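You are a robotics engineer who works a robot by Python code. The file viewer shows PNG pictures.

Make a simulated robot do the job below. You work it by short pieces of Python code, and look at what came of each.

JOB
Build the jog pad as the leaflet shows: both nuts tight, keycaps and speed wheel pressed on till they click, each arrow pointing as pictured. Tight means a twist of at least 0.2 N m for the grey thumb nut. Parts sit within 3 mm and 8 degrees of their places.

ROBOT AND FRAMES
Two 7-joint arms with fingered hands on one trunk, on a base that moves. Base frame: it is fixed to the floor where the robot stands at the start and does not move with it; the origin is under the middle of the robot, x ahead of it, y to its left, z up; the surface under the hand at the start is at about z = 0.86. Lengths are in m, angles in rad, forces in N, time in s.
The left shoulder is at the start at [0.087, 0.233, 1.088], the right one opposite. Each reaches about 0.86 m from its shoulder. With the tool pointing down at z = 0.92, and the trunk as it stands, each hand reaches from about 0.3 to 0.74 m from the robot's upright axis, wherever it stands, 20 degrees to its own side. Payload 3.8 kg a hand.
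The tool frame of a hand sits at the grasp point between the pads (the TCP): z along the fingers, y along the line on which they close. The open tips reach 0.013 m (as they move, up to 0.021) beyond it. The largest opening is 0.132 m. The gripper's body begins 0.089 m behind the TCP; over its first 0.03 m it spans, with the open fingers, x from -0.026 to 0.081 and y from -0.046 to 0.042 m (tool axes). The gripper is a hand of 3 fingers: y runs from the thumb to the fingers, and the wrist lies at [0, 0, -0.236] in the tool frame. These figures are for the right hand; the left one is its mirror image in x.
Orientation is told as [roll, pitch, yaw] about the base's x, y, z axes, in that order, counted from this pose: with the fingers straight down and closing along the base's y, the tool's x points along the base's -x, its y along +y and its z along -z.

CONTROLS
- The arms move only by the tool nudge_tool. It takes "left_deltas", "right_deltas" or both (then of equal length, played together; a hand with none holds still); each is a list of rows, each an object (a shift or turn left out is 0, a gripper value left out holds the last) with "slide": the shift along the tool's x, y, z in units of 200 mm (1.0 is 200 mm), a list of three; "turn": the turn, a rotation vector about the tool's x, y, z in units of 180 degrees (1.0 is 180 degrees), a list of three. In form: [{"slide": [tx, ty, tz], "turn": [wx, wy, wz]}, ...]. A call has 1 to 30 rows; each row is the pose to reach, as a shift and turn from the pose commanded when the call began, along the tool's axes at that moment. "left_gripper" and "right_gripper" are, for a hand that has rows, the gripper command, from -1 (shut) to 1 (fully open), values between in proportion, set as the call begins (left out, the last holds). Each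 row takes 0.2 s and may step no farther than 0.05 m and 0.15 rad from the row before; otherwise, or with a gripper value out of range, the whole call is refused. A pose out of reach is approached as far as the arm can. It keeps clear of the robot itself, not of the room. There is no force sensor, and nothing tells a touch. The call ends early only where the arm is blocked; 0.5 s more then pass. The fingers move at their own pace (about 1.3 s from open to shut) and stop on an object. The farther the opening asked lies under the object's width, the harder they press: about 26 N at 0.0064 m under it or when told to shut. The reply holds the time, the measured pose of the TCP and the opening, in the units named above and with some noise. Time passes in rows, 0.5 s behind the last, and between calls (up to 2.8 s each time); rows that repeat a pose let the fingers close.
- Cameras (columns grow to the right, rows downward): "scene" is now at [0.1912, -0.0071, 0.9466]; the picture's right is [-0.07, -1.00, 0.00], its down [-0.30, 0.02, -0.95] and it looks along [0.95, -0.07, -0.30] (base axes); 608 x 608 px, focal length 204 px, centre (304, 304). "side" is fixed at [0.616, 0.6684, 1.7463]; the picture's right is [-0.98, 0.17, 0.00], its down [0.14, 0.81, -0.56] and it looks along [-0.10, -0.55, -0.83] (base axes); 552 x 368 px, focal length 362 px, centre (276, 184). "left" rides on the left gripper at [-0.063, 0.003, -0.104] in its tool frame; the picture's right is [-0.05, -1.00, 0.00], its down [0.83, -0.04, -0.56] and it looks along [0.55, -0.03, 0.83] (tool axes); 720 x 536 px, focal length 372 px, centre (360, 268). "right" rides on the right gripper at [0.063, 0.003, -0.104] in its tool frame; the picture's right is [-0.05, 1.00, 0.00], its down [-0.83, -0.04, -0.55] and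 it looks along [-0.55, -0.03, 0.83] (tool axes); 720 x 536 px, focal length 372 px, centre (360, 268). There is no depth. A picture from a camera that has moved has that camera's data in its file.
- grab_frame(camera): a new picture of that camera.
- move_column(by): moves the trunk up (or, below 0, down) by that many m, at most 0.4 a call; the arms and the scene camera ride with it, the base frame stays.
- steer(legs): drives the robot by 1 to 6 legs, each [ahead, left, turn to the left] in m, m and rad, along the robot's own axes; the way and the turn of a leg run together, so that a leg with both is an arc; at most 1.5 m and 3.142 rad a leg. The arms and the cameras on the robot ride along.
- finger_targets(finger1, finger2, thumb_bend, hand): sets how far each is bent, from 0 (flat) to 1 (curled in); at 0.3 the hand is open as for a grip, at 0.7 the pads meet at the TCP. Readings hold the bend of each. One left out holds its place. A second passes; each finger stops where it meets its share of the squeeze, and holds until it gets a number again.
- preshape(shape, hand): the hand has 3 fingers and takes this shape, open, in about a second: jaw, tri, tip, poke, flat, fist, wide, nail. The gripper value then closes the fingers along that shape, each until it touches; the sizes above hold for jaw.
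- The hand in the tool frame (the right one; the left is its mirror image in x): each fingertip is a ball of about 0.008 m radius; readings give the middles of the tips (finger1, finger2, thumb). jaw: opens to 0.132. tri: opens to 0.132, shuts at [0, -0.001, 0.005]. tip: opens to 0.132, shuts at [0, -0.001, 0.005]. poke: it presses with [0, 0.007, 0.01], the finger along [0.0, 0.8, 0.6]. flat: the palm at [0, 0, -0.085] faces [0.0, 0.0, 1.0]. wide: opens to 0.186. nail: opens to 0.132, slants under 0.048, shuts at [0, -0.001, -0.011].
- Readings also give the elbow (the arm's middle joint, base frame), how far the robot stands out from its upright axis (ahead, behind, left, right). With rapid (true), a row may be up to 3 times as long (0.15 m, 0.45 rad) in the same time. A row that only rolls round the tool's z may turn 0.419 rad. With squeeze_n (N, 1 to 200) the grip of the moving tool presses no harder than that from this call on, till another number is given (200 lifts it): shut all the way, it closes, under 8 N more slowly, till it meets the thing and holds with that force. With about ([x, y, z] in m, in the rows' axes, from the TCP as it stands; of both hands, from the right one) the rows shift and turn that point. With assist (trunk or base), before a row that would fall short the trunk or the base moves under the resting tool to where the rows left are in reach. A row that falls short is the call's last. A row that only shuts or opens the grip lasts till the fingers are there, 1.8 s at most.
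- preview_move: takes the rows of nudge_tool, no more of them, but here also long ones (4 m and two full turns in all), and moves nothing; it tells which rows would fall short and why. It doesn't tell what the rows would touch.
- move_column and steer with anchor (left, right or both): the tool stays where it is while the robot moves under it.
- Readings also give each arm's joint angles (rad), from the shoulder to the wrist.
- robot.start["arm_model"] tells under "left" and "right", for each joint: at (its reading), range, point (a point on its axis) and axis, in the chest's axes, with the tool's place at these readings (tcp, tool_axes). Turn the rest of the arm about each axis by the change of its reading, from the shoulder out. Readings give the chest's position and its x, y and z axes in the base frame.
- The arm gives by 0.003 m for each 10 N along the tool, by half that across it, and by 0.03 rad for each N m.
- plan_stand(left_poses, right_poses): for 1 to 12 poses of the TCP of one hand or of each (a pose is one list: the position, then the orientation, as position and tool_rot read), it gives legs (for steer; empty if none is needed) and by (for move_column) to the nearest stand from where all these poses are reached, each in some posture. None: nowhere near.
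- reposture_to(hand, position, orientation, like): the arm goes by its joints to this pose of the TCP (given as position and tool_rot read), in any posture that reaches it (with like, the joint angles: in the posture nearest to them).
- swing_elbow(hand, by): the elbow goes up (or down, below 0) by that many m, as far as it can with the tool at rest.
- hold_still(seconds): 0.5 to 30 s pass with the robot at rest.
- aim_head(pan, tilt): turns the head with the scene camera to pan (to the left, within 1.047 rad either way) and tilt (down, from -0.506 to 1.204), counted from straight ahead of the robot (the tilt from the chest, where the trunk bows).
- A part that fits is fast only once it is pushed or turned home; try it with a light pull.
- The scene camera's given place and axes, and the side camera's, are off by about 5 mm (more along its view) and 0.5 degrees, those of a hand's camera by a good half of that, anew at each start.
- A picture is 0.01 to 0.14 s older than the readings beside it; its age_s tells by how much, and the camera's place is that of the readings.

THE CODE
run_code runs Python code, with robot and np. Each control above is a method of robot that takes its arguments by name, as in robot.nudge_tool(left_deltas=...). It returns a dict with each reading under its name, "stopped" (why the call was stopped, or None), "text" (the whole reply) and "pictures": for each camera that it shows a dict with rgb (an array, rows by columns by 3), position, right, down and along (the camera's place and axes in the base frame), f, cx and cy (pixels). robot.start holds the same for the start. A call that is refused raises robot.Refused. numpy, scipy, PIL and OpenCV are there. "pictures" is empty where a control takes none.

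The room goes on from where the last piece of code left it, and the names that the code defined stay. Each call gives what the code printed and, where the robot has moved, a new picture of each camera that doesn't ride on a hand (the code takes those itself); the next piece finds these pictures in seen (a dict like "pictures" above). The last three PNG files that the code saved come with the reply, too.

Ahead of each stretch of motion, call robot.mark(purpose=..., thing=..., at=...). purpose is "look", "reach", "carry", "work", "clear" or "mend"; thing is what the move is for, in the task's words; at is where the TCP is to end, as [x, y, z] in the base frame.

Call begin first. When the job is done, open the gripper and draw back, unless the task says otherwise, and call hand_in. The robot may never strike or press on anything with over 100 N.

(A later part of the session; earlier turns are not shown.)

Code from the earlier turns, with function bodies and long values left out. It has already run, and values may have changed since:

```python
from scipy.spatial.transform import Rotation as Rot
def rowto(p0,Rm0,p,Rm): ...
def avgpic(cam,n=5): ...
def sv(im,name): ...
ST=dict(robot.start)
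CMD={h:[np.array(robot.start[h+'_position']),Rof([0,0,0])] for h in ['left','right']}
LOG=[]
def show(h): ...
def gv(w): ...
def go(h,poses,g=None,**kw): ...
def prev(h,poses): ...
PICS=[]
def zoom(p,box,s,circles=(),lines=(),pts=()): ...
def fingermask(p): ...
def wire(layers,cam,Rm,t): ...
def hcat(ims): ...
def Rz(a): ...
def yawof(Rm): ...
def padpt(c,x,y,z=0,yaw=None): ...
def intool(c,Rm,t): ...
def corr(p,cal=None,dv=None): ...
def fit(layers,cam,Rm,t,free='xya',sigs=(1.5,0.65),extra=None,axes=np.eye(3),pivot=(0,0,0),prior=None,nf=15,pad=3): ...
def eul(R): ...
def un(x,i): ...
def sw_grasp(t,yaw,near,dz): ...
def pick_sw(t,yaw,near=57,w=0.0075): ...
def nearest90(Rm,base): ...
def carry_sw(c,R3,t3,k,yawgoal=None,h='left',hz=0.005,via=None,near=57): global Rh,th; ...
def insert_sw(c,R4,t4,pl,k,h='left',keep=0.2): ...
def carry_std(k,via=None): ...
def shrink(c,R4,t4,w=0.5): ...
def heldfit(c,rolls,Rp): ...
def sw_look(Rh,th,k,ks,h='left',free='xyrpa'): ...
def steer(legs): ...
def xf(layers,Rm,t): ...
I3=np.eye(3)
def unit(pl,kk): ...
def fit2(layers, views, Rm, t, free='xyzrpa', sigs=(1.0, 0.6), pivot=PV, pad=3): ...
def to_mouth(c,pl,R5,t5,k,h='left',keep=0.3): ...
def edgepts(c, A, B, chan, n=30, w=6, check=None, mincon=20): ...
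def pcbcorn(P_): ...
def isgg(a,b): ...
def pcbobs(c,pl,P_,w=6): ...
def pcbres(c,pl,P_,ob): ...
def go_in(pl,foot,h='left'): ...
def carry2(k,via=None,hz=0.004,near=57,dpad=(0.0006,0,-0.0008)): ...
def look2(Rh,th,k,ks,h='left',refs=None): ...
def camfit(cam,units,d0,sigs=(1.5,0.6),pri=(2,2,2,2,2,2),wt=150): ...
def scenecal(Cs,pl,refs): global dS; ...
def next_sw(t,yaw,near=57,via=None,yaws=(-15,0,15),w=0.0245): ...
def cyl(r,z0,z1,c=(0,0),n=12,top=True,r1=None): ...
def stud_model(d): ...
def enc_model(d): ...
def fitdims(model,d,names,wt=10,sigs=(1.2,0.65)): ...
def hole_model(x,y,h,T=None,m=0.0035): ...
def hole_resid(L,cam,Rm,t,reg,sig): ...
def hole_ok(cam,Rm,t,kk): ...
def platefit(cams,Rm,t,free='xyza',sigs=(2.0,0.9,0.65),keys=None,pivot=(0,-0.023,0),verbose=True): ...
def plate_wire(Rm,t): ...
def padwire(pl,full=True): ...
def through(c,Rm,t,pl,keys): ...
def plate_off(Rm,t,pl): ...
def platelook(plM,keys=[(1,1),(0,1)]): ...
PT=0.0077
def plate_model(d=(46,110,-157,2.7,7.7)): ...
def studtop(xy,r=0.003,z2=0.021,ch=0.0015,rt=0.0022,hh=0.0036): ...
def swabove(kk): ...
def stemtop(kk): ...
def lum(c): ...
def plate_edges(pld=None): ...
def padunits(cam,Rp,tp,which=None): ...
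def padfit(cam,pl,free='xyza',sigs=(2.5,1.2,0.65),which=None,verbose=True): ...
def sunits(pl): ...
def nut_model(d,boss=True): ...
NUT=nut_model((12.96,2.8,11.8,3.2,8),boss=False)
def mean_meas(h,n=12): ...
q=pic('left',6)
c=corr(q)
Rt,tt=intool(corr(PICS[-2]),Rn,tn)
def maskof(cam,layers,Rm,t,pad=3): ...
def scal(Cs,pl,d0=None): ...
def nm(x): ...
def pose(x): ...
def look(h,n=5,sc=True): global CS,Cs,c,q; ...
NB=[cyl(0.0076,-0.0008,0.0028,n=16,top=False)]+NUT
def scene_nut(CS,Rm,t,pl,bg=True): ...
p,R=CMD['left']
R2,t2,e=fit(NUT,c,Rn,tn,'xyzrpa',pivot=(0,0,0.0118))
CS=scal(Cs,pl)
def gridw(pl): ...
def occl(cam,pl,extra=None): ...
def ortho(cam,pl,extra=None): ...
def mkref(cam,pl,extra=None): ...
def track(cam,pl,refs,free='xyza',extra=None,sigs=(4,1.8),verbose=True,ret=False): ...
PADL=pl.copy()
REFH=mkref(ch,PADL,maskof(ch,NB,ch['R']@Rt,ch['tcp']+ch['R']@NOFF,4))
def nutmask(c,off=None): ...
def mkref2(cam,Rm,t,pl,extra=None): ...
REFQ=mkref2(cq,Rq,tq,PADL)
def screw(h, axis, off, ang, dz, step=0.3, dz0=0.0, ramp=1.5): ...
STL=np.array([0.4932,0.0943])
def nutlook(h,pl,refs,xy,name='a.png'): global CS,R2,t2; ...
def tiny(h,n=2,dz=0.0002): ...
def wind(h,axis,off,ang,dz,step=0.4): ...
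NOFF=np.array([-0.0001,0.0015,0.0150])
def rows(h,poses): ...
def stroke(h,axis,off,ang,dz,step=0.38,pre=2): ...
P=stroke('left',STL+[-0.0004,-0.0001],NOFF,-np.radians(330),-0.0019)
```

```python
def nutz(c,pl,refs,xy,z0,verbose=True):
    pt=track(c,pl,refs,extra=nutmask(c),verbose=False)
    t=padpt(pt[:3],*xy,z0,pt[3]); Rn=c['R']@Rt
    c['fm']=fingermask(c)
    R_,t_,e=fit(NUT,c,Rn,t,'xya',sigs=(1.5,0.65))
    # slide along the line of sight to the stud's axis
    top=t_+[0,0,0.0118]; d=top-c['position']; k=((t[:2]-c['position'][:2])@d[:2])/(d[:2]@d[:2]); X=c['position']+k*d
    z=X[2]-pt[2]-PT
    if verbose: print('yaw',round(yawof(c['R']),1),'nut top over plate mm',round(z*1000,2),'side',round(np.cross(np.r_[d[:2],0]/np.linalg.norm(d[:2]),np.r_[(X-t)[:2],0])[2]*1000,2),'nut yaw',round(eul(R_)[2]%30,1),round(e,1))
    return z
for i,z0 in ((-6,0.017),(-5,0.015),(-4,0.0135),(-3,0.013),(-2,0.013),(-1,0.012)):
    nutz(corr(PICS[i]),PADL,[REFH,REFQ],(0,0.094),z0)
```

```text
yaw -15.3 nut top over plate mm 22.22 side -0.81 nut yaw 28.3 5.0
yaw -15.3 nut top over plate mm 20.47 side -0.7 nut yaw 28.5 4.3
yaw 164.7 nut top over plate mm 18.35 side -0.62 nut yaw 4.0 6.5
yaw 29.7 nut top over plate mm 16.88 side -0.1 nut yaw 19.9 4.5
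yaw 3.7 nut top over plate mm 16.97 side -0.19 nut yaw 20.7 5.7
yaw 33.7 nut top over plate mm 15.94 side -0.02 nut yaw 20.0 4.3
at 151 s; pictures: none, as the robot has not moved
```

```python
AX=STL+[-0.0004,-0.0001]
for k in range(2):
    P=wind('left',AX,NOFF,np.radians(330),0.0)
    robot.mark(purpose='work',thing='grey thumb nut (left)',at=P[-1][0].tolist())
    r=go('left',P,g=gv(0.028))
    if r.get('stopped'): break
    P=stroke('left',AX,NOFF,-np.radians(330),-0.00095)
    r=go('left',P,g=gv(0.014),squeeze_n=16); show('left')
    pt=nutlook('left',PADL,[REFH,REFQ],(0,0.094)); z=nutz(c,PADL,[REFH,REFQ],(0,0.094),0.011-0.001*k)
    if r.get('stopped') or z<0.0143: break
```

```text
t 158.5 left [0.4909 0.0957 0.9105] [ 0.005 -0.006 -2.549] err mm [-1.2  0.2  1.2] rot err [-0.0075  0.0022  0.0053] w 0.0192 bend [0.66, 0.66, 0.64] tips [[-11.3, 15.6, 5.3], [11.1, 16.8, 3.7], [0.4, -17.2, 2.5]] q [2.018, 1.014, -1.267, 1.892, -1.403, 1.592, -2.745]
cmd [0.4921 0.0955 0.9093] 1928.0 nut [0.4916 0.0937 0.8983] in tool [-1.4   1.22 10.93] turn in hand -3.33 4.5
track [ 475.42    2.28  884.6  -187.06] [0. 0.] 61 0.143
hand off cmd mm [ 0.29 -0.4  -0.5 ] yaw mrad 12.7
scene [ 4.5  1.2 -3.6 -0.7  5.8 -8.1] 21.2
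yaw 33.7 nut top over plate mm 14.9 side -0.01 nut yaw 19.7 4.8
t 166.3 left [0.4908 0.0957 0.9072] [ 0.002 -0.004 -2.552] err mm [-1.3  0.2 -1.1] rot err [-0.0039  0.0022  0.0023] w 0.0174 bend [0.65, 0.66, 0.65] tips [[-11.5, 16.0, 5.2], [11.8, 15.5, 5.3], [-0.1, -16.5, 3.6]] q [2.011, 1.012, -1.262, 1.892, -1.408, 1.597, -2.747]
cmd [0.4921 0.0955 0.9083] 1928.0 nut [0.4918 0.0934 0.8977] in tool [-1.36  1.61 10.62] turn in hand 8.8 4.5
track [ 475.93    1.79  885.36 -183.41] [0. 0.] 59 0.15
hand off cmd mm [ 0.11  0.03 -1.26] yaw mrad 9.0
scene [ 4.5  1.2 -3.6 -0.8  6.  -8.2] 21.2
yaw 33.7 nut top over plate mm 13.67 side 0.02 nut yaw 10.3 4.7
at 166 s; pictures: scene, side, a.png
```

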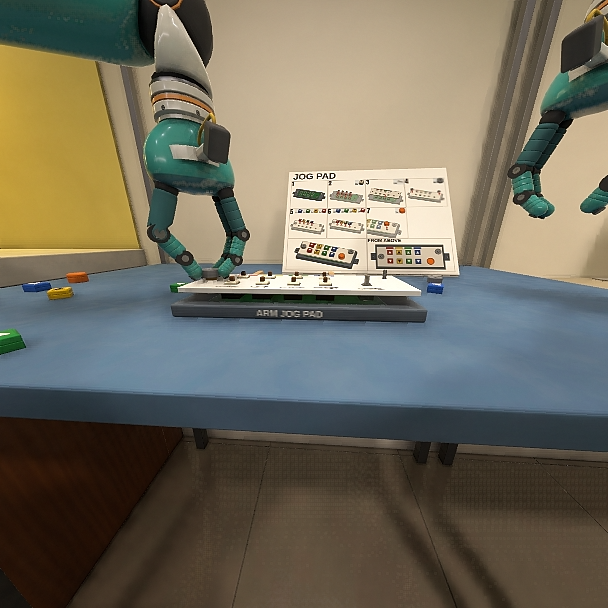

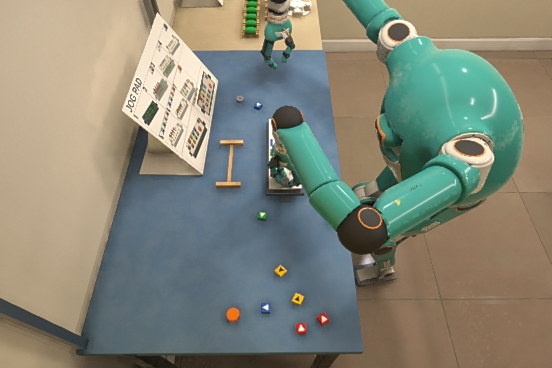

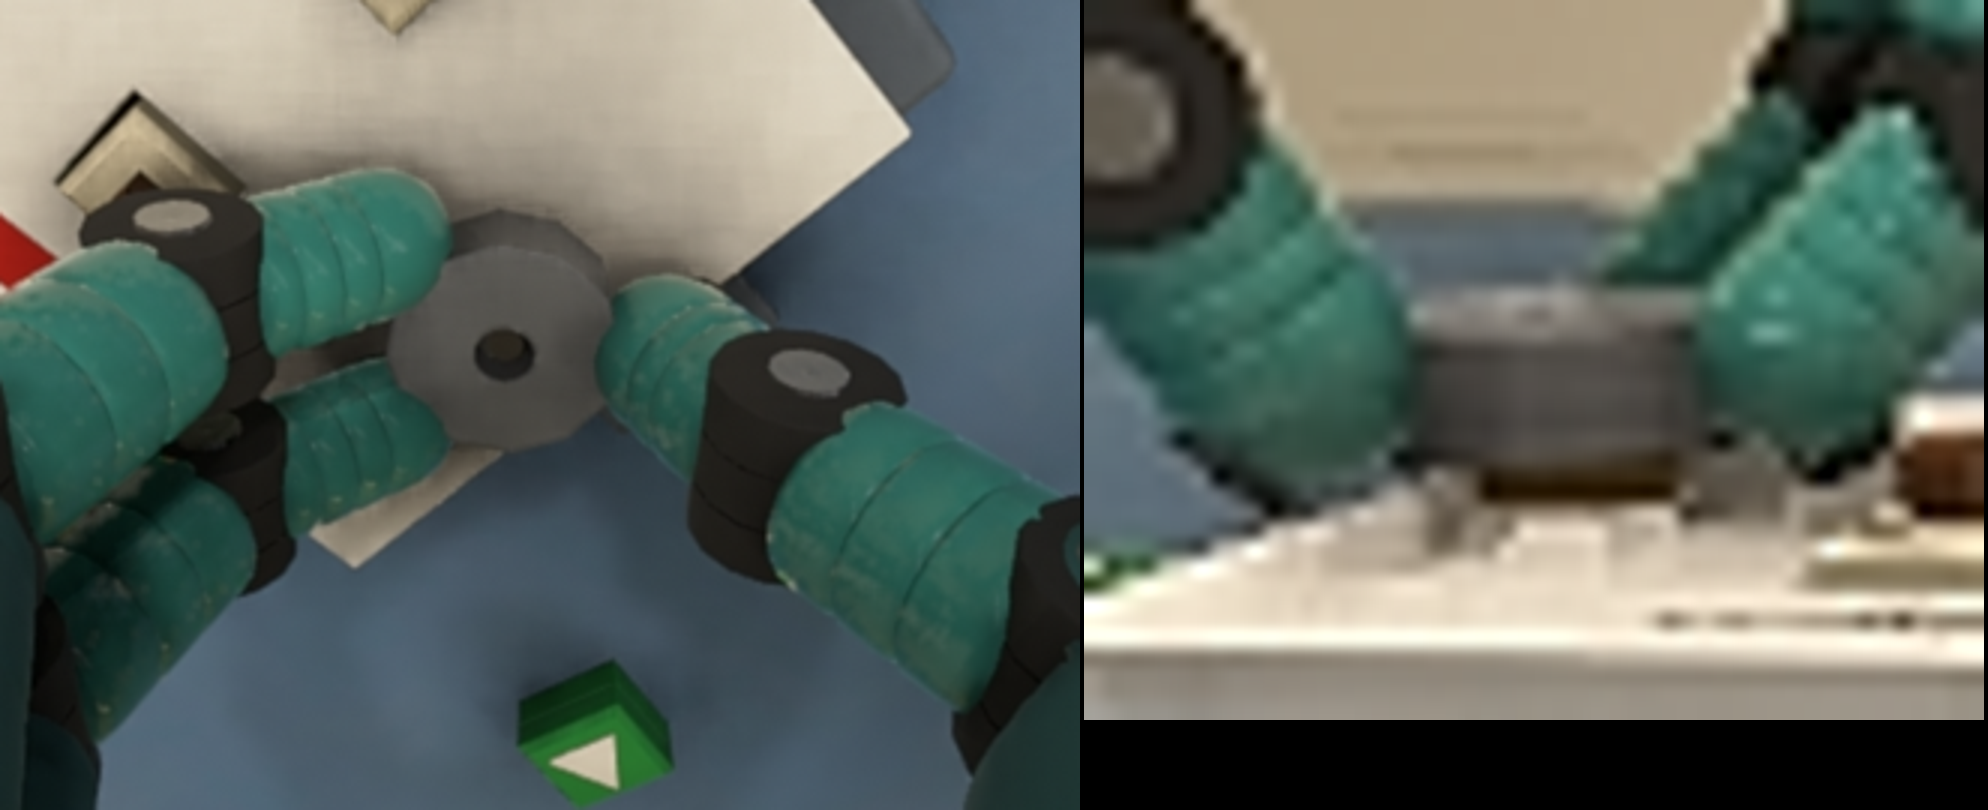

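```python
pt=nutlook('left',PADL,[REFH,REFQ],(0,0.094)); z=nutz(c,PADL,[REFH,REFQ],(0,0.094),0.010)
Cs=avgpic('scene',12); CS=scal(Cs,PADL)
ims=[]
for zz in (0.0,0.001):
    t=padpt(PADL[:3],0,0.094,PT+0.0008+zz,PADL[3]); ims.append(zoom(CS,(190,258,230,290),24,lines=wire(NB,CS,I3,t)))
sv(hcat(ims),'b.png')
print([ (l.get('t'),l.get('left_joint angles',[0]*7)[-1],l.get('left_tool_rot')) for l in LOG[-8:]])
```

```text
cmd [0.4921 0.0955 0.9083] 1928.0 nut [0.4918 0.0934 0.8977] in tool [-1.37  1.61 10.59] turn in hand 8.76 4.6
track [ 475.93    1.79  885.36 -183.41] [0. 0.] 59 0.149
hand off cmd mm [ 0.11  0.03 -1.26] yaw mrad 9.0
scene [ 4.5  1.2 -3.6 -0.8  6.  -8.2] 21.2
yaw 33.7 nut top over plate mm 13.66 side 0.03 nut yaw 10.5 4.9
scene [ 4.5  1.2 -3.6 -0.8  6.  -8.2] 21.2
[(140.4, -0.476, [-0.003, 0.0, -0.266]), (142.5, -2.82, [0.006, 0.001, -2.625]), (146.4, 2.943, [0.002, 0.006, -3.069]), (150.6, -2.747, [0.006, 0.003, -2.551]), (154.4, 2.939, [0.003, 0.002, -3.073]), (158.5, -2.745, [0.005, -0.006, -2.549]), (162.2, 2.943, [0.001, 0.006, -3.075]), (166.3, -2.747, [0.002, -0.004, -2.552])]
at 166 s; pictures: a.png, b.png
```

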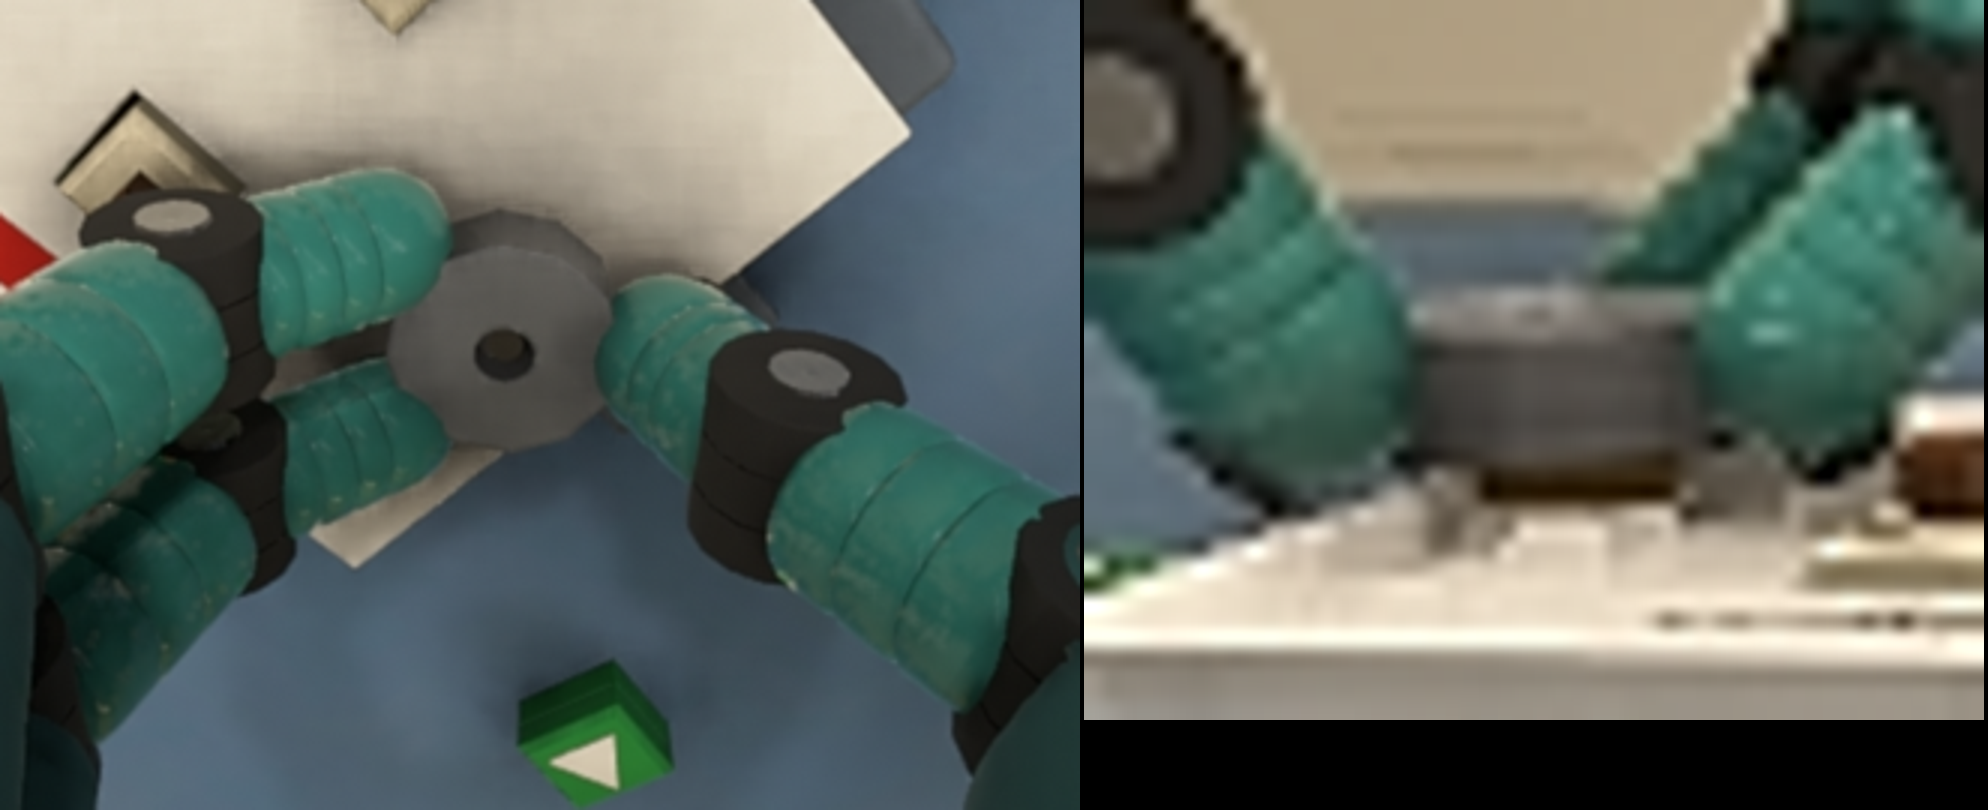

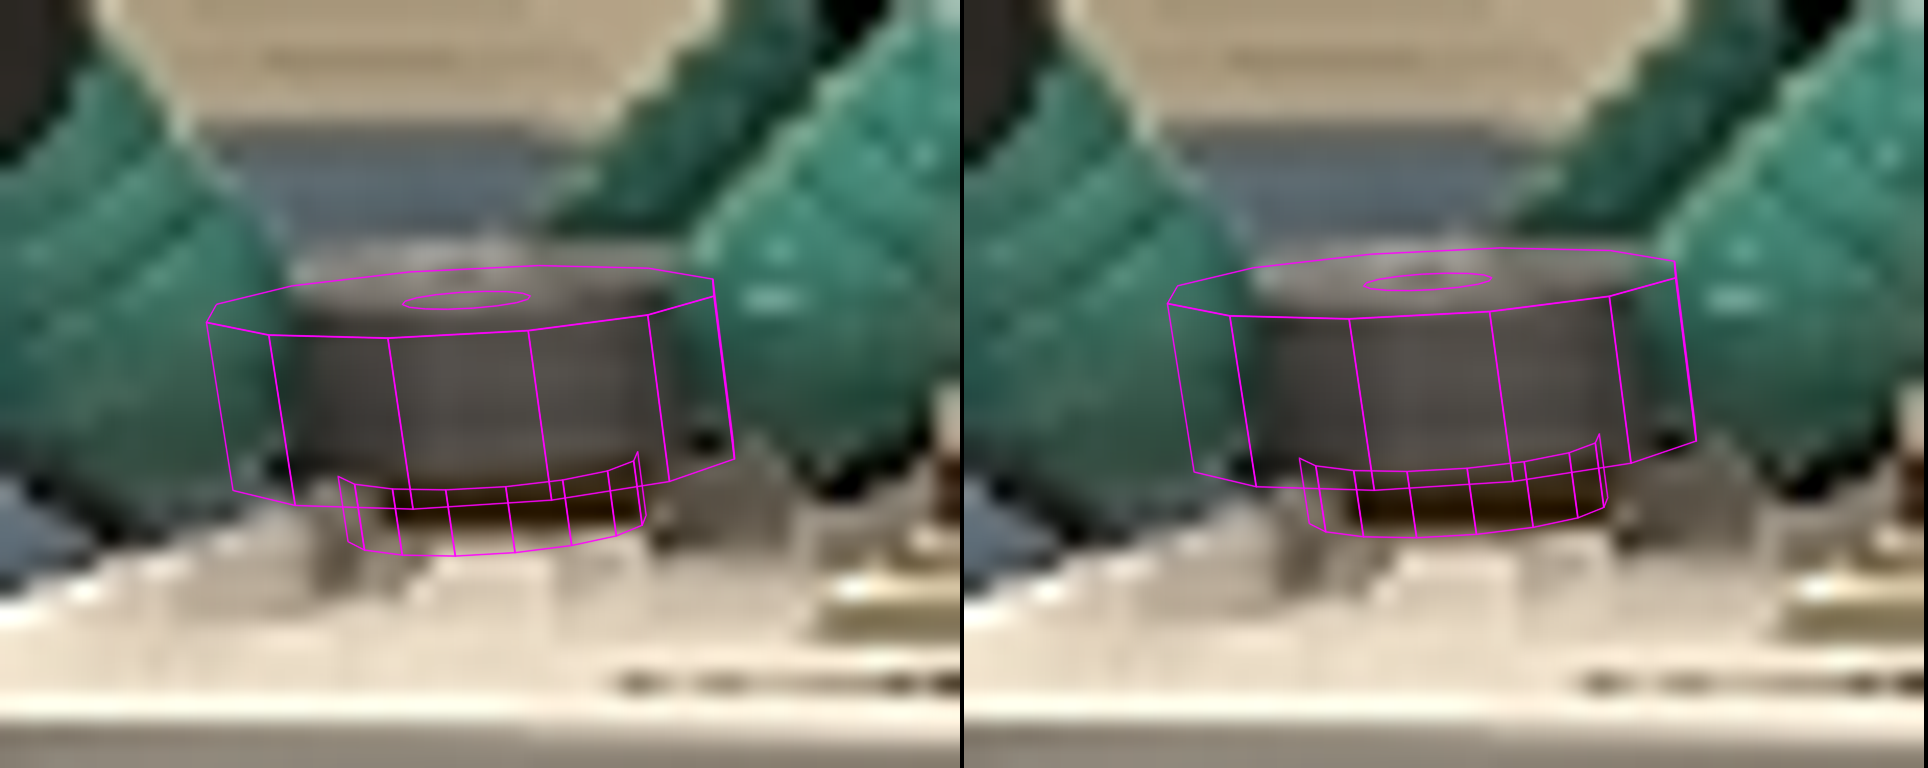

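```python
def wind(h,axis,off,ang,dz,step=0.4):
    P=screw(h,axis,off,ang,dz,step=step); p,R=CMD[h]
    return [(p+np.array([0,0,0.0002*k]),Rz(0.003*k*np.sign(ang))@R) for k in (1,2)]+P
P=wind('left',AX,NOFF,np.radians(322),0.0)
robot.mark(purpose='work',thing='grey thumb nut (left)',at=P[-1][0].tolist())
r=go('left',P,g=gv(0.028)); show('left')
pt=nutlook('left',PADL,[REFH,REFQ],(0,0.094)); z=nutz(c,PADL,[REFH,REFQ],(0,0.094),0.010)
P=stroke('left',AX,NOFF,-np.radians(200),-0.0006,step=0.35)
r=go('left',P,g=gv(0.013),squeeze_n=18); show('left')
pt=nutlook('left',PADL,[REFH,REFQ],(0,0.094)); z=nutz(c,PADL,[REFH,REFQ],(0,0.094),0.009)
```

```text
t 170.4 left [0.4926 0.0941 0.9083] [0.002 0.003 3.075] err mm [-0.4 -1.6  0. ] rot err [-0.0022 -0.0029  0.0093] w 0.0273 bend [0.62, 0.62, 0.62] tips [[-12.4, 21.6, 4.7], [11.7, 21.9, 5.5], [-0.2, -23.4, 3.4]] q [2.33, 1.033, -1.691, 1.89, -1.241, 1.326, 2.812]
cmd [0.493  0.0957 0.9083] -249.2 nut [0.4923 0.0947 0.8963] in tool [-0.67  1.03 11.98] turn in hand 1.63 4.9
track [ 476.49    2.36  884.68 -177.23] [0. 0.] 81 0.089
hand off cmd mm [ 0.13 -0.64 -0.58] yaw mrad 2.8
scene [ 4.2  1.3 -3.6 -0.7  5.1 -8.2] 20.9
yaw -4.3 nut top over plate mm 14.22 side -0.29 nut yaw 8.9 5.1
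t 173.5 left [0.4913 0.0913 0.9083] [-0.006 -0.002 -0.424] err mm [-0.8 -1.6  0.6] rot err [-0.0063  0.0006  0.001 ] w 0.0172 bend [0.66, 0.66, 0.65] tips [[-12.5, 15.3, 5.2], [11.6, 15.1, 4.3], [0.0, -15.9, 3.8]] q [2.128, 1.028, -1.408, 1.892, -1.349, 1.499, -0.632]
cmd [0.4921 0.0929 0.9077] 8918.1 nut [0.4922 0.0939 0.8946] in tool [ 0.3   1.03 13.08] turn in hand -6.7 6.4
track [ 475.48    1.36  884.5  -181.57] [0. 0.] 87 0.251
hand off cmd mm [ 0.73  0.43 -0.4 ] yaw mrad 7.2
scene [ 4.1  1.4 -3.7 -0.3  5.5 -8.5] 20.7
yaw 155.7 nut top over plate mm 14.8 side -0.0 nut yaw 27.2 6.3
at 173 s; pictures: scene, side, a.png
```

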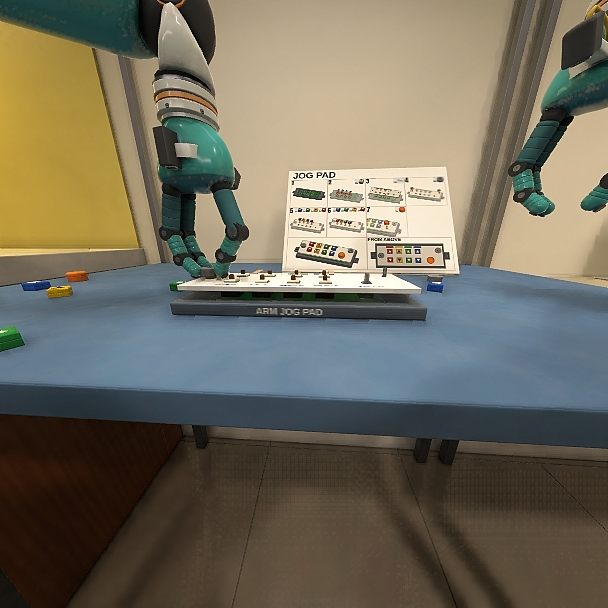

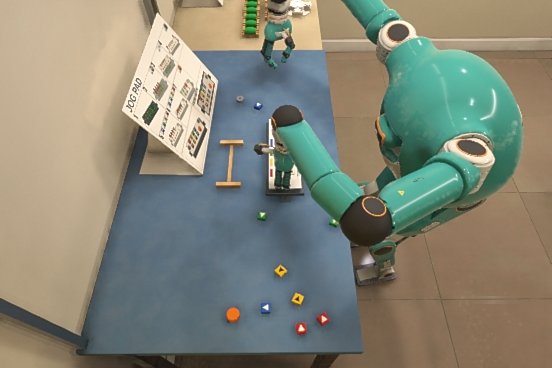

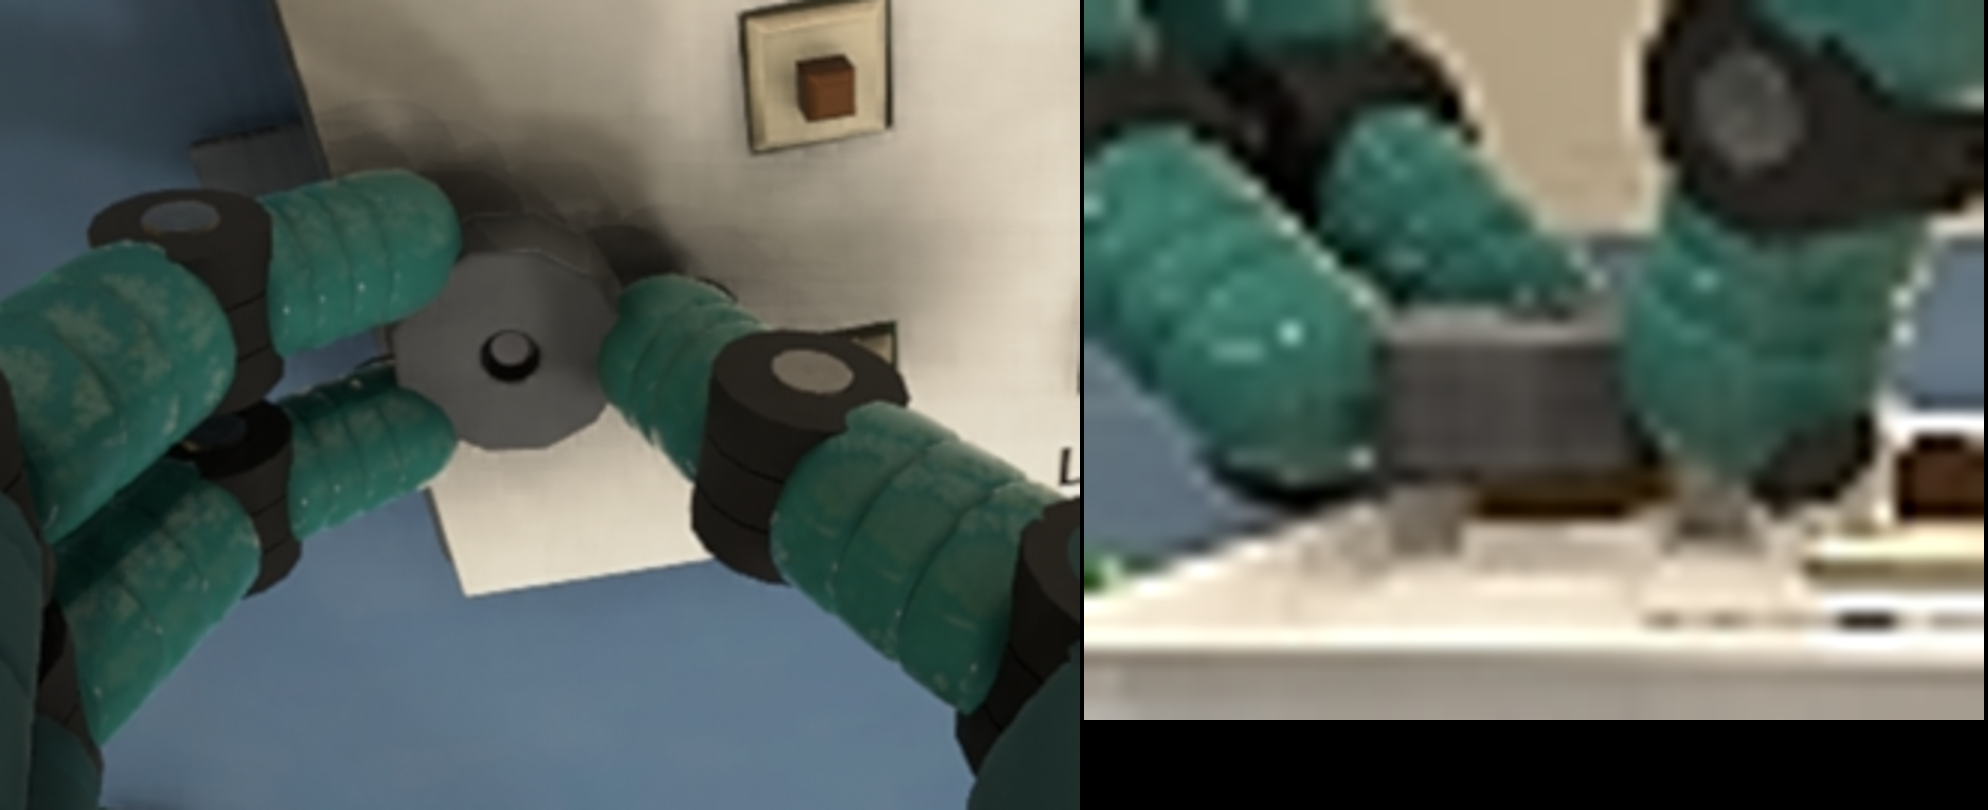

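```python
P=screw('left',AX,NOFF,-np.radians(125),-0.0003,step=0.3)
r=go('left',P); show('left')
pt=nutlook('left',PADL,[REFH,REFQ],(0,0.094)); z=nutz(c,PADL,[REFH,REFQ],(0,0.094),0.009)
```

```text
t 175.7 left [0.4949 0.0998 0.9084] [ 0.003  0.003 -2.595] err mm [2.8 4.3 1. ] rot err [-0.001  -0.0041  0.0116] w 0.0164 bend [0.62, 0.7, 0.65] tips [[-11.6, 20.0, 5.9], [11.5, 9.8, 2.1], [-0.8, -15.4, 3.7]] q [2.014, 1.018, -1.269, 1.888, -1.414, 1.593, -2.798]
cmd [0.4921 0.0955 0.9074] 1756.1 nut [0.4876 0.09   0.8966] in tool [-6.68  2.45 10.77] turn in hand 0.88 4.4
track [ 471.96    7.71  864.37 -192.35] [0. 0.] 23 0.109
hand off cmd mm [ 3.26 -5.74 19.73] yaw mrad 17.9
scene [ 4.6  1.4 -3.8 -1.3  4.8 -8. ] 20.8
yaw 30.7 nut top over plate mm 18.24 side -5.57 nut yaw 15.8 10.5
at 176 s; pictures: scene, side, a.png
```

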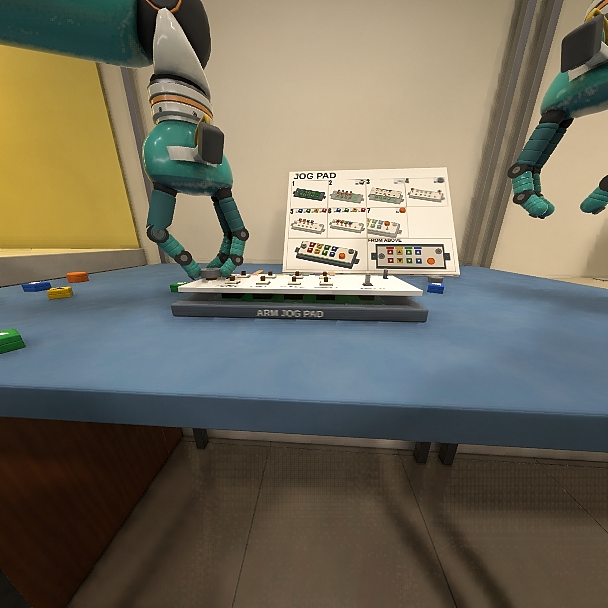

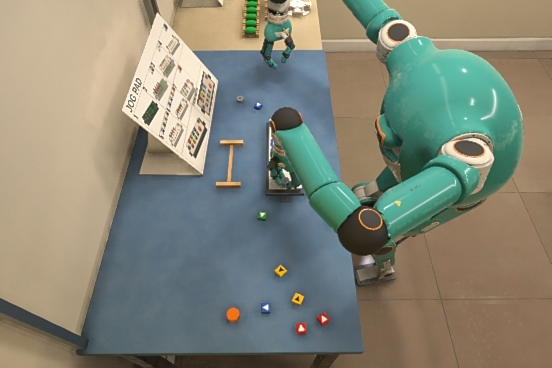

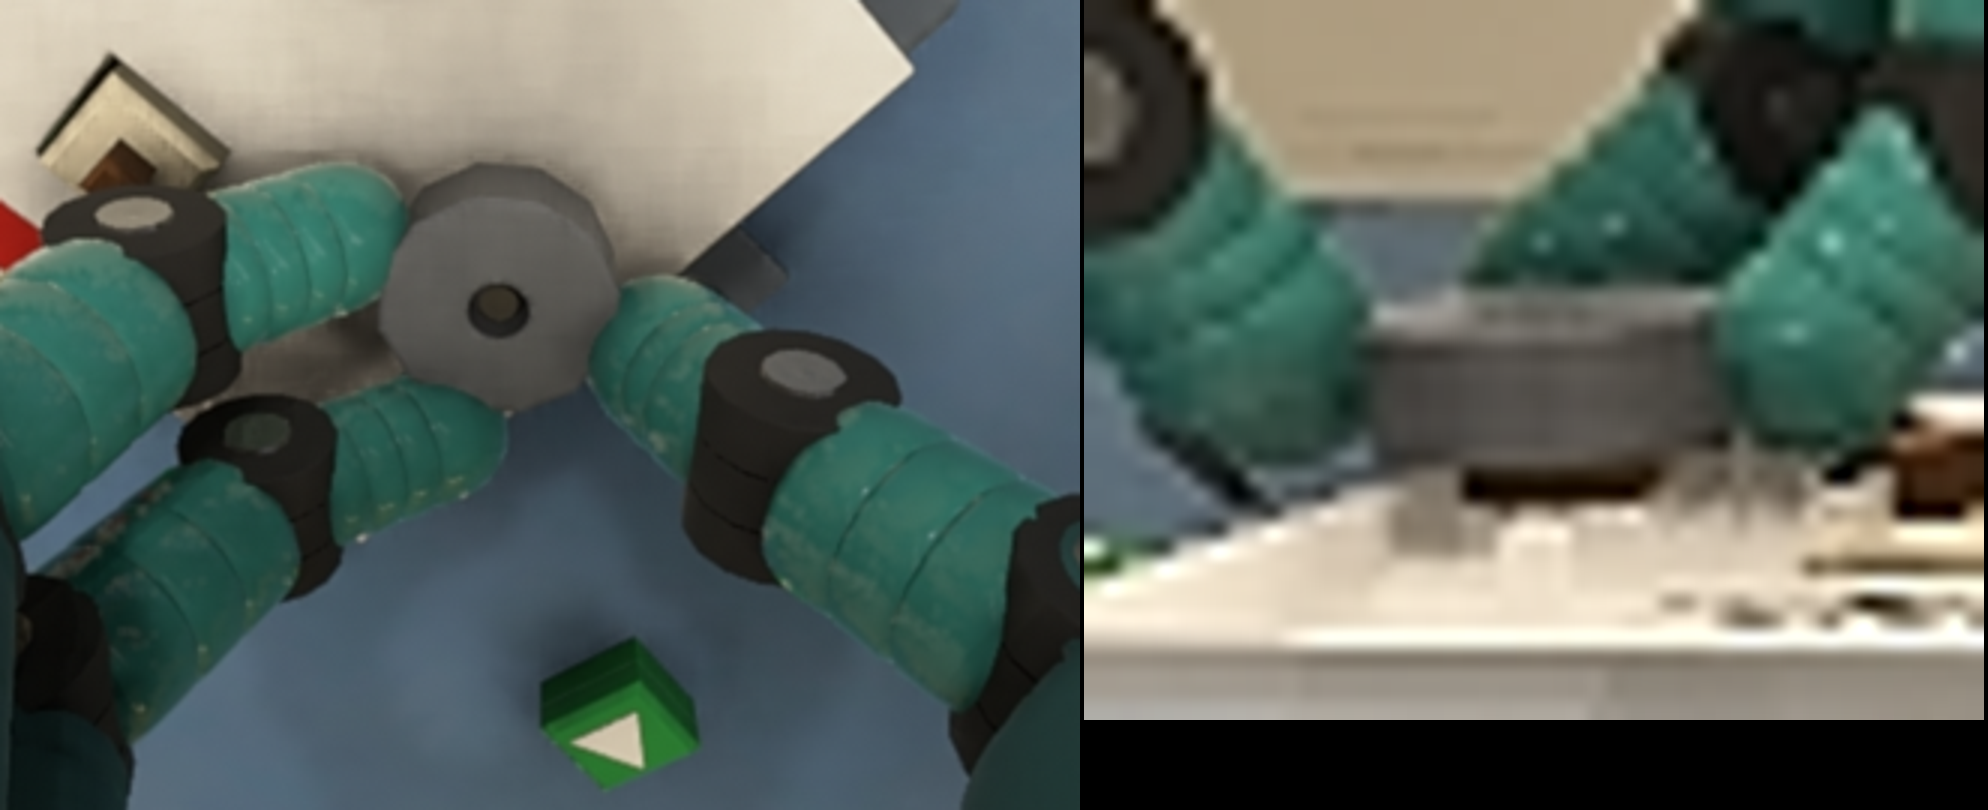

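```python
qA=q; cA=c
plA=PADL+np.array([-0.004,-0.0045,0,0]); em=maskof(cA,NB,R2,t2,5)
RA,tA=track(cA,plA,[REFH,REFQ],'xyzrpa',extra=em,sigs=(6,3,1.8),ret=True); ptA=track(cA,np.r_[tA,Rot.from_matrix(RA).as_euler('xyz')[2]],[REFH,REFQ],extra=em)
RnA=R2.copy()
robot.mark(purpose='work',thing='grey thumb nut (left)',at=CMD['left'][0].tolist())
r=go('left',tiny('left',3,0.0003),g=gv(0.030)); show('left')
look('left'); 
RB,tB=track(c,PADL,[REFH,REFQ],'xyzrpa',extra=nutmask(c),ret=True)
pt=nutlook('left',PADL,[REFH,REFQ],(0,0.094)); z=nutz(c,PADL,[REFH,REFQ],(0,0.094),0.009); print(eul(RnA))
```

```text
track [ 470.21   -1.55  885.27 -198.06] [-8.   4.7] 53 0.135
track [ 470.29   -1.5   884.84 -197.65] [0. 0.] 54 0.14
t 177.5 left [0.4927 0.0943 0.9088] [ 0.002 -0.002 -2.603] err mm [ 0.6 -1.2  1.1] rot err [-0.0027  0.0007  0.0037] w 0.0307 bend [0.61, 0.61, 0.61] tips [[-11.9, 24.2, 4.7], [11.9, 22.7, 5.5], [0.4, -24.1, 3.6]] q [2.018, 1.012, -1.269, 1.89, -1.407, 1.593, -2.796]
track [ 475.14    2.35  884.84 -186.53] [-7.6  1.3] 54 0.14
cmd [0.4921 0.0955 0.9077] 1756.1 nut [0.4917 0.0943 0.8956] in tool [-1.01  0.83 12.14] turn in hand 0.24 5.5
track [ 475.18    2.39  884.6  -186.06] [0. 0.] 54 0.148
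hand off cmd mm [ 0.62 -0.52 -0.5 ] yaw mrad 11.7
scene [ 4.6  1.2 -3.8 -1.3  5.1 -8. ] 21.4
yaw 30.7 nut top over plate mm 13.02 side 0.09 nut yaw 15.3 5.6
[-0.   0.  74.3]
at 178 s; pictures: scene, side, a.png
```

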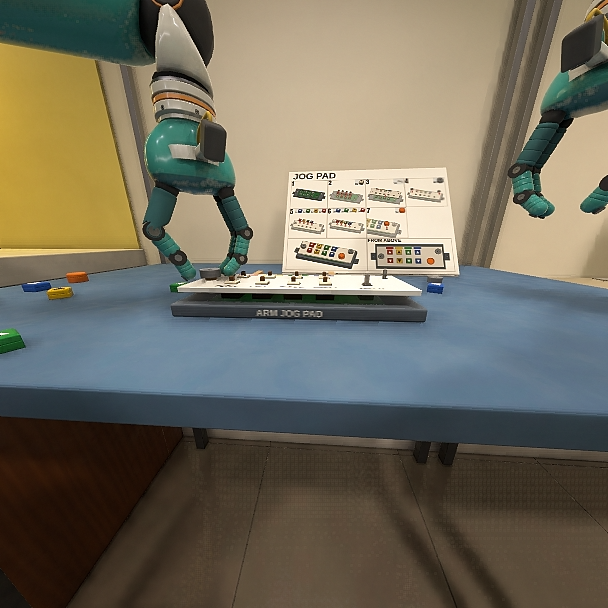

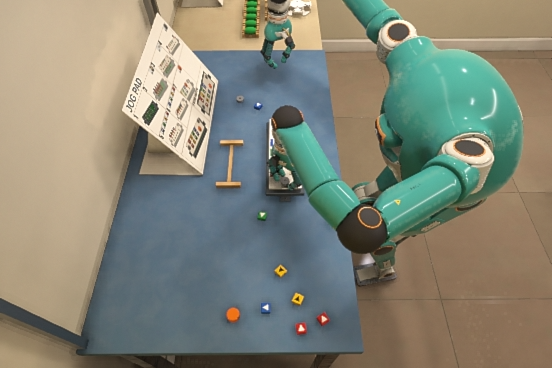

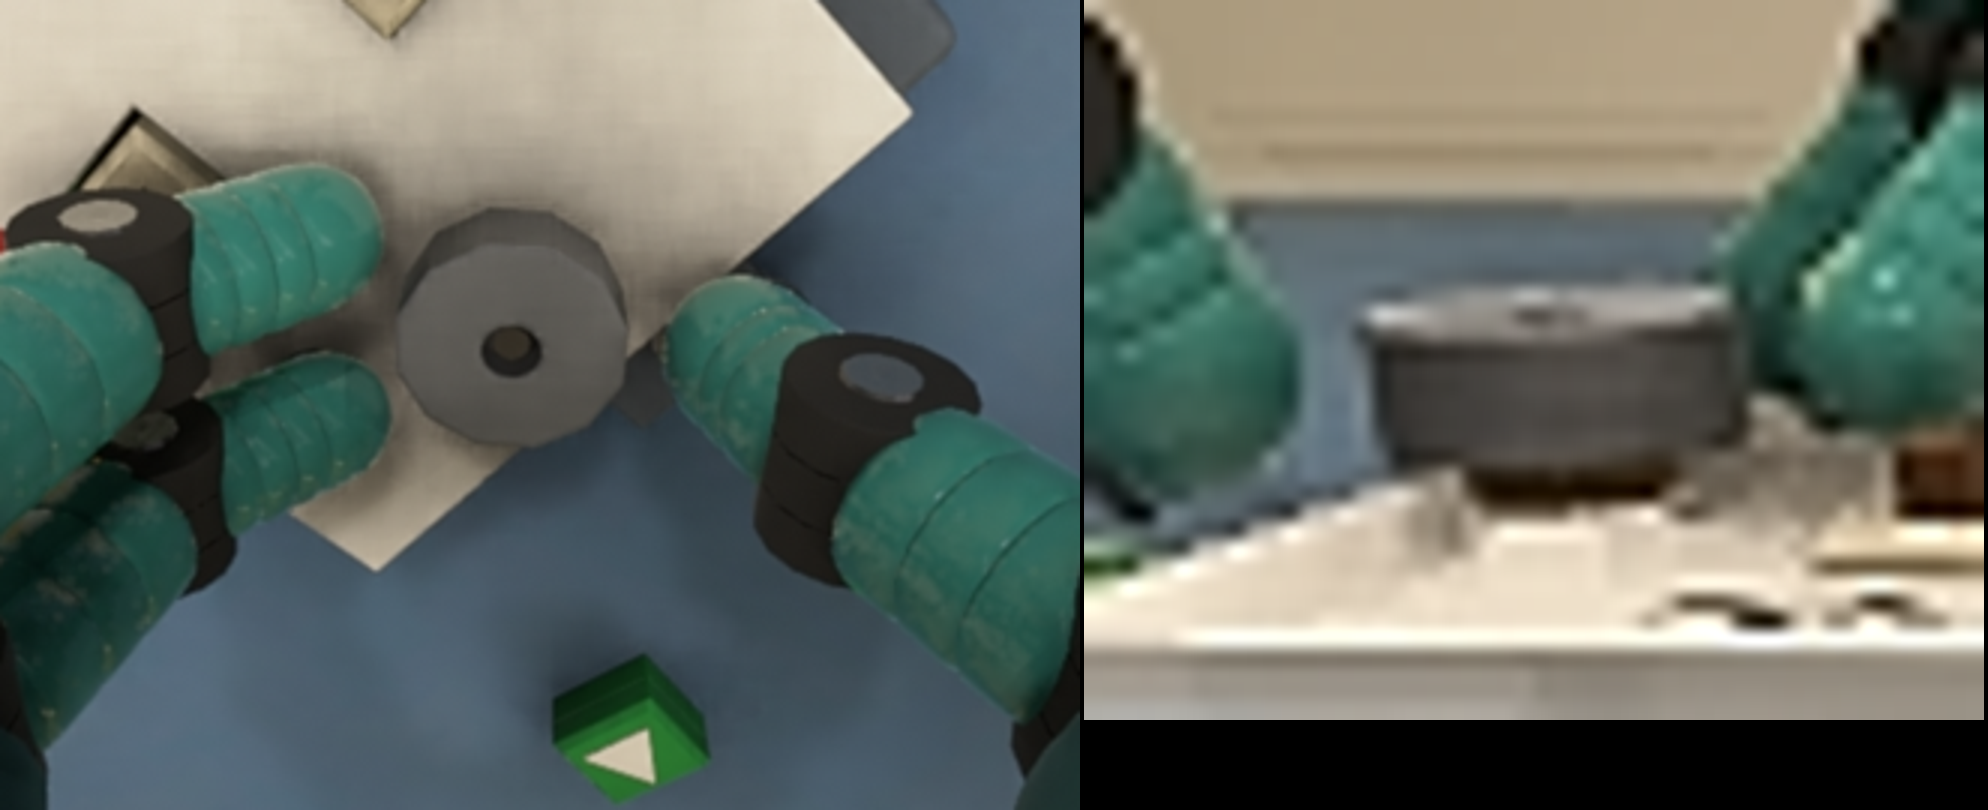

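```python
def FK(h,qv):
    m=robot.start['arm_model'][h]; p=np.array(m['tcp']); R=np.array(m['tool_axes']).T
    for j in range(6,-1,-1):
        D=Rot.from_rotvec(np.array(m['axis'][j])*(qv[j]-m['at'][j])).as_matrix(); o=np.array(m['point'][j]); p=o+D@(p-o); R=D@R
    return p,R
print([k for k in ST if 'chest' in k])
a,b=LOG[-2],LOG[-1]
Cc=np.array([ST[k] for k in ST if 'chest' in k and 'position' not in k]); Cc=Cc.reshape(3,3).T
pa,Ra=FK('left',a['left_joint angles']); pb,Rb=FK('left',b['left_joint angles'])
print(Cc@(pa-pb)*1000, Cc@Rot.from_matrix(Ra@Rb.T).as_rotvec()*1000, a['chest position'],b['chest position'],a['robot x, y, heading'],b['robot x, y, heading'])
print([a[k] for k in ST if 'chest' in k],[b[k] for k in ST if 'chest' in k])
```

```text
['chest position', 'chest axes']
[ 2.8427  3.1508 -0.9064] [ 1.6902 -4.6812  6.9813] [0.0596, 0.016, 1.0764] [0.0584, 0.0168, 1.0759] [0.0218, 0.0146, -0.042] [0.0217, 0.0146, -0.042]
[[0.0596, 0.016, 1.0764], [[0.8934, -0.0361, -0.4479], [0.04, 0.9992, -0.0007], [0.4475, -0.0173, 0.8941]]] [[0.0584, 0.0168, 1.0759], [[0.8937, -0.0358, -0.4473], [0.04, 0.9992, 0.0], [0.447, -0.0179, 0.8944]]]
at 178 s; pictures: none, as the robot has not moved
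```

```python
AX=STL+[-0.0008,0.0001]; NOFF=np.array([-0.0001,0.0015,0.0150])
P=screw('left',AX,NOFF,np.radians(31),-0.0002,step=0.25)
robot.mark(purpose='work',thing='grey thumb nut (left)',at=P[-1][0].tolist())
go('left',P,g=gv(0.026))
pt=nutlook('left',PADL,[REFH,REFQ],(0,0.094)); z=nutz(c,PADL,[REFH,REFQ],(0,0.094),0.009)
p,R=CMD['left']
P=[(p,Rz(-0.002*(i+1))@R) for i in range(3)]+screw('left',AX,NOFF,-np.radians(14),0,step=0.08)
go('left',P,g=gv(0.010),squeeze_n=26); show('left')
def loadlook(h,pl,refs,xy):
    global R2,t2
    look(h); Rn=c['R']@Rt; tn=c['tcp']+c['R']@np.array([0,0.0015,0.0115])
    R2,t2,e=fit(NUT,c,Rn,tn,'xya',sigs=(4,2,0.65),pivot=(0,0,0.0118)); R2,t2,e=fit(NUT,c,R2,t2,'xyza',sigs=(0.65,),pivot=(0,0,0.0118)); Ri,ti=intool(c,R2,t2)
    d=(t2-padpt(pl[:3],*xy,0,pl[3]))*[1,1,0]
    pt=track(c,pl+np.r_[d,0],refs,extra=maskof(c,NB,R2,t2,5),sigs=(6,3,1.8),verbose=False)
    d=padpt(pt[:3],*xy,0,pt[3])-padpt(pl[:3],*xy,0,pl[3])
    print('nut in tool',(ti*1000).round(1),'nut yaw on plate',round((eul(R2)[2]-np.degrees(pt[3]))%30,2),'fit',round(e,1),'| hand off cmd mm',(-d*1000).round(2),'yaw mrad',round(-(pt[3]-pl[3])*1000,1))
    return pt
print('before: nut yaw on plate',(15.3+np.degrees(0.18606))%30)
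pt=loadlook('left',PADL,[REFH,REFQ],(0,0.094)); sv(zoom(c,(180,130,540,400),3,lines=wire(NUT,c,R2,t2)),'a.png')
```

```text
cmd [0.4911 0.0952 0.9075] 3532.3 nut [0.4915 0.0936 0.8959] in tool [-1.25  1.13 11.64] turn in hand 0.61 6.3
few patches
scene [ 4.7  1.2 -4.  -1.2  3.9 -8.1] 21.3
few patches
Traceback (most recent call last):
  File "code119", line 5, in <module>
    pt=nutlook('left',PADL,[REFH,REFQ],(0,0.094)); z=nutz(c,PADL,[REFH,REFQ],(0,0.094),0.009)
                                                     ~~~~^^^^^^^^^^^^^^^^^^^^^^^^^^^^^^^^^^^^
  File "code112", line 3, in nutz
    t=padpt(pt[:3],*xy,z0,pt[3]); Rn=c['R']@Rt
            ~~^^^^
TypeError: 'NoneType' object is not subscriptable
at 179 s; pictures: scene, side, a.png
```

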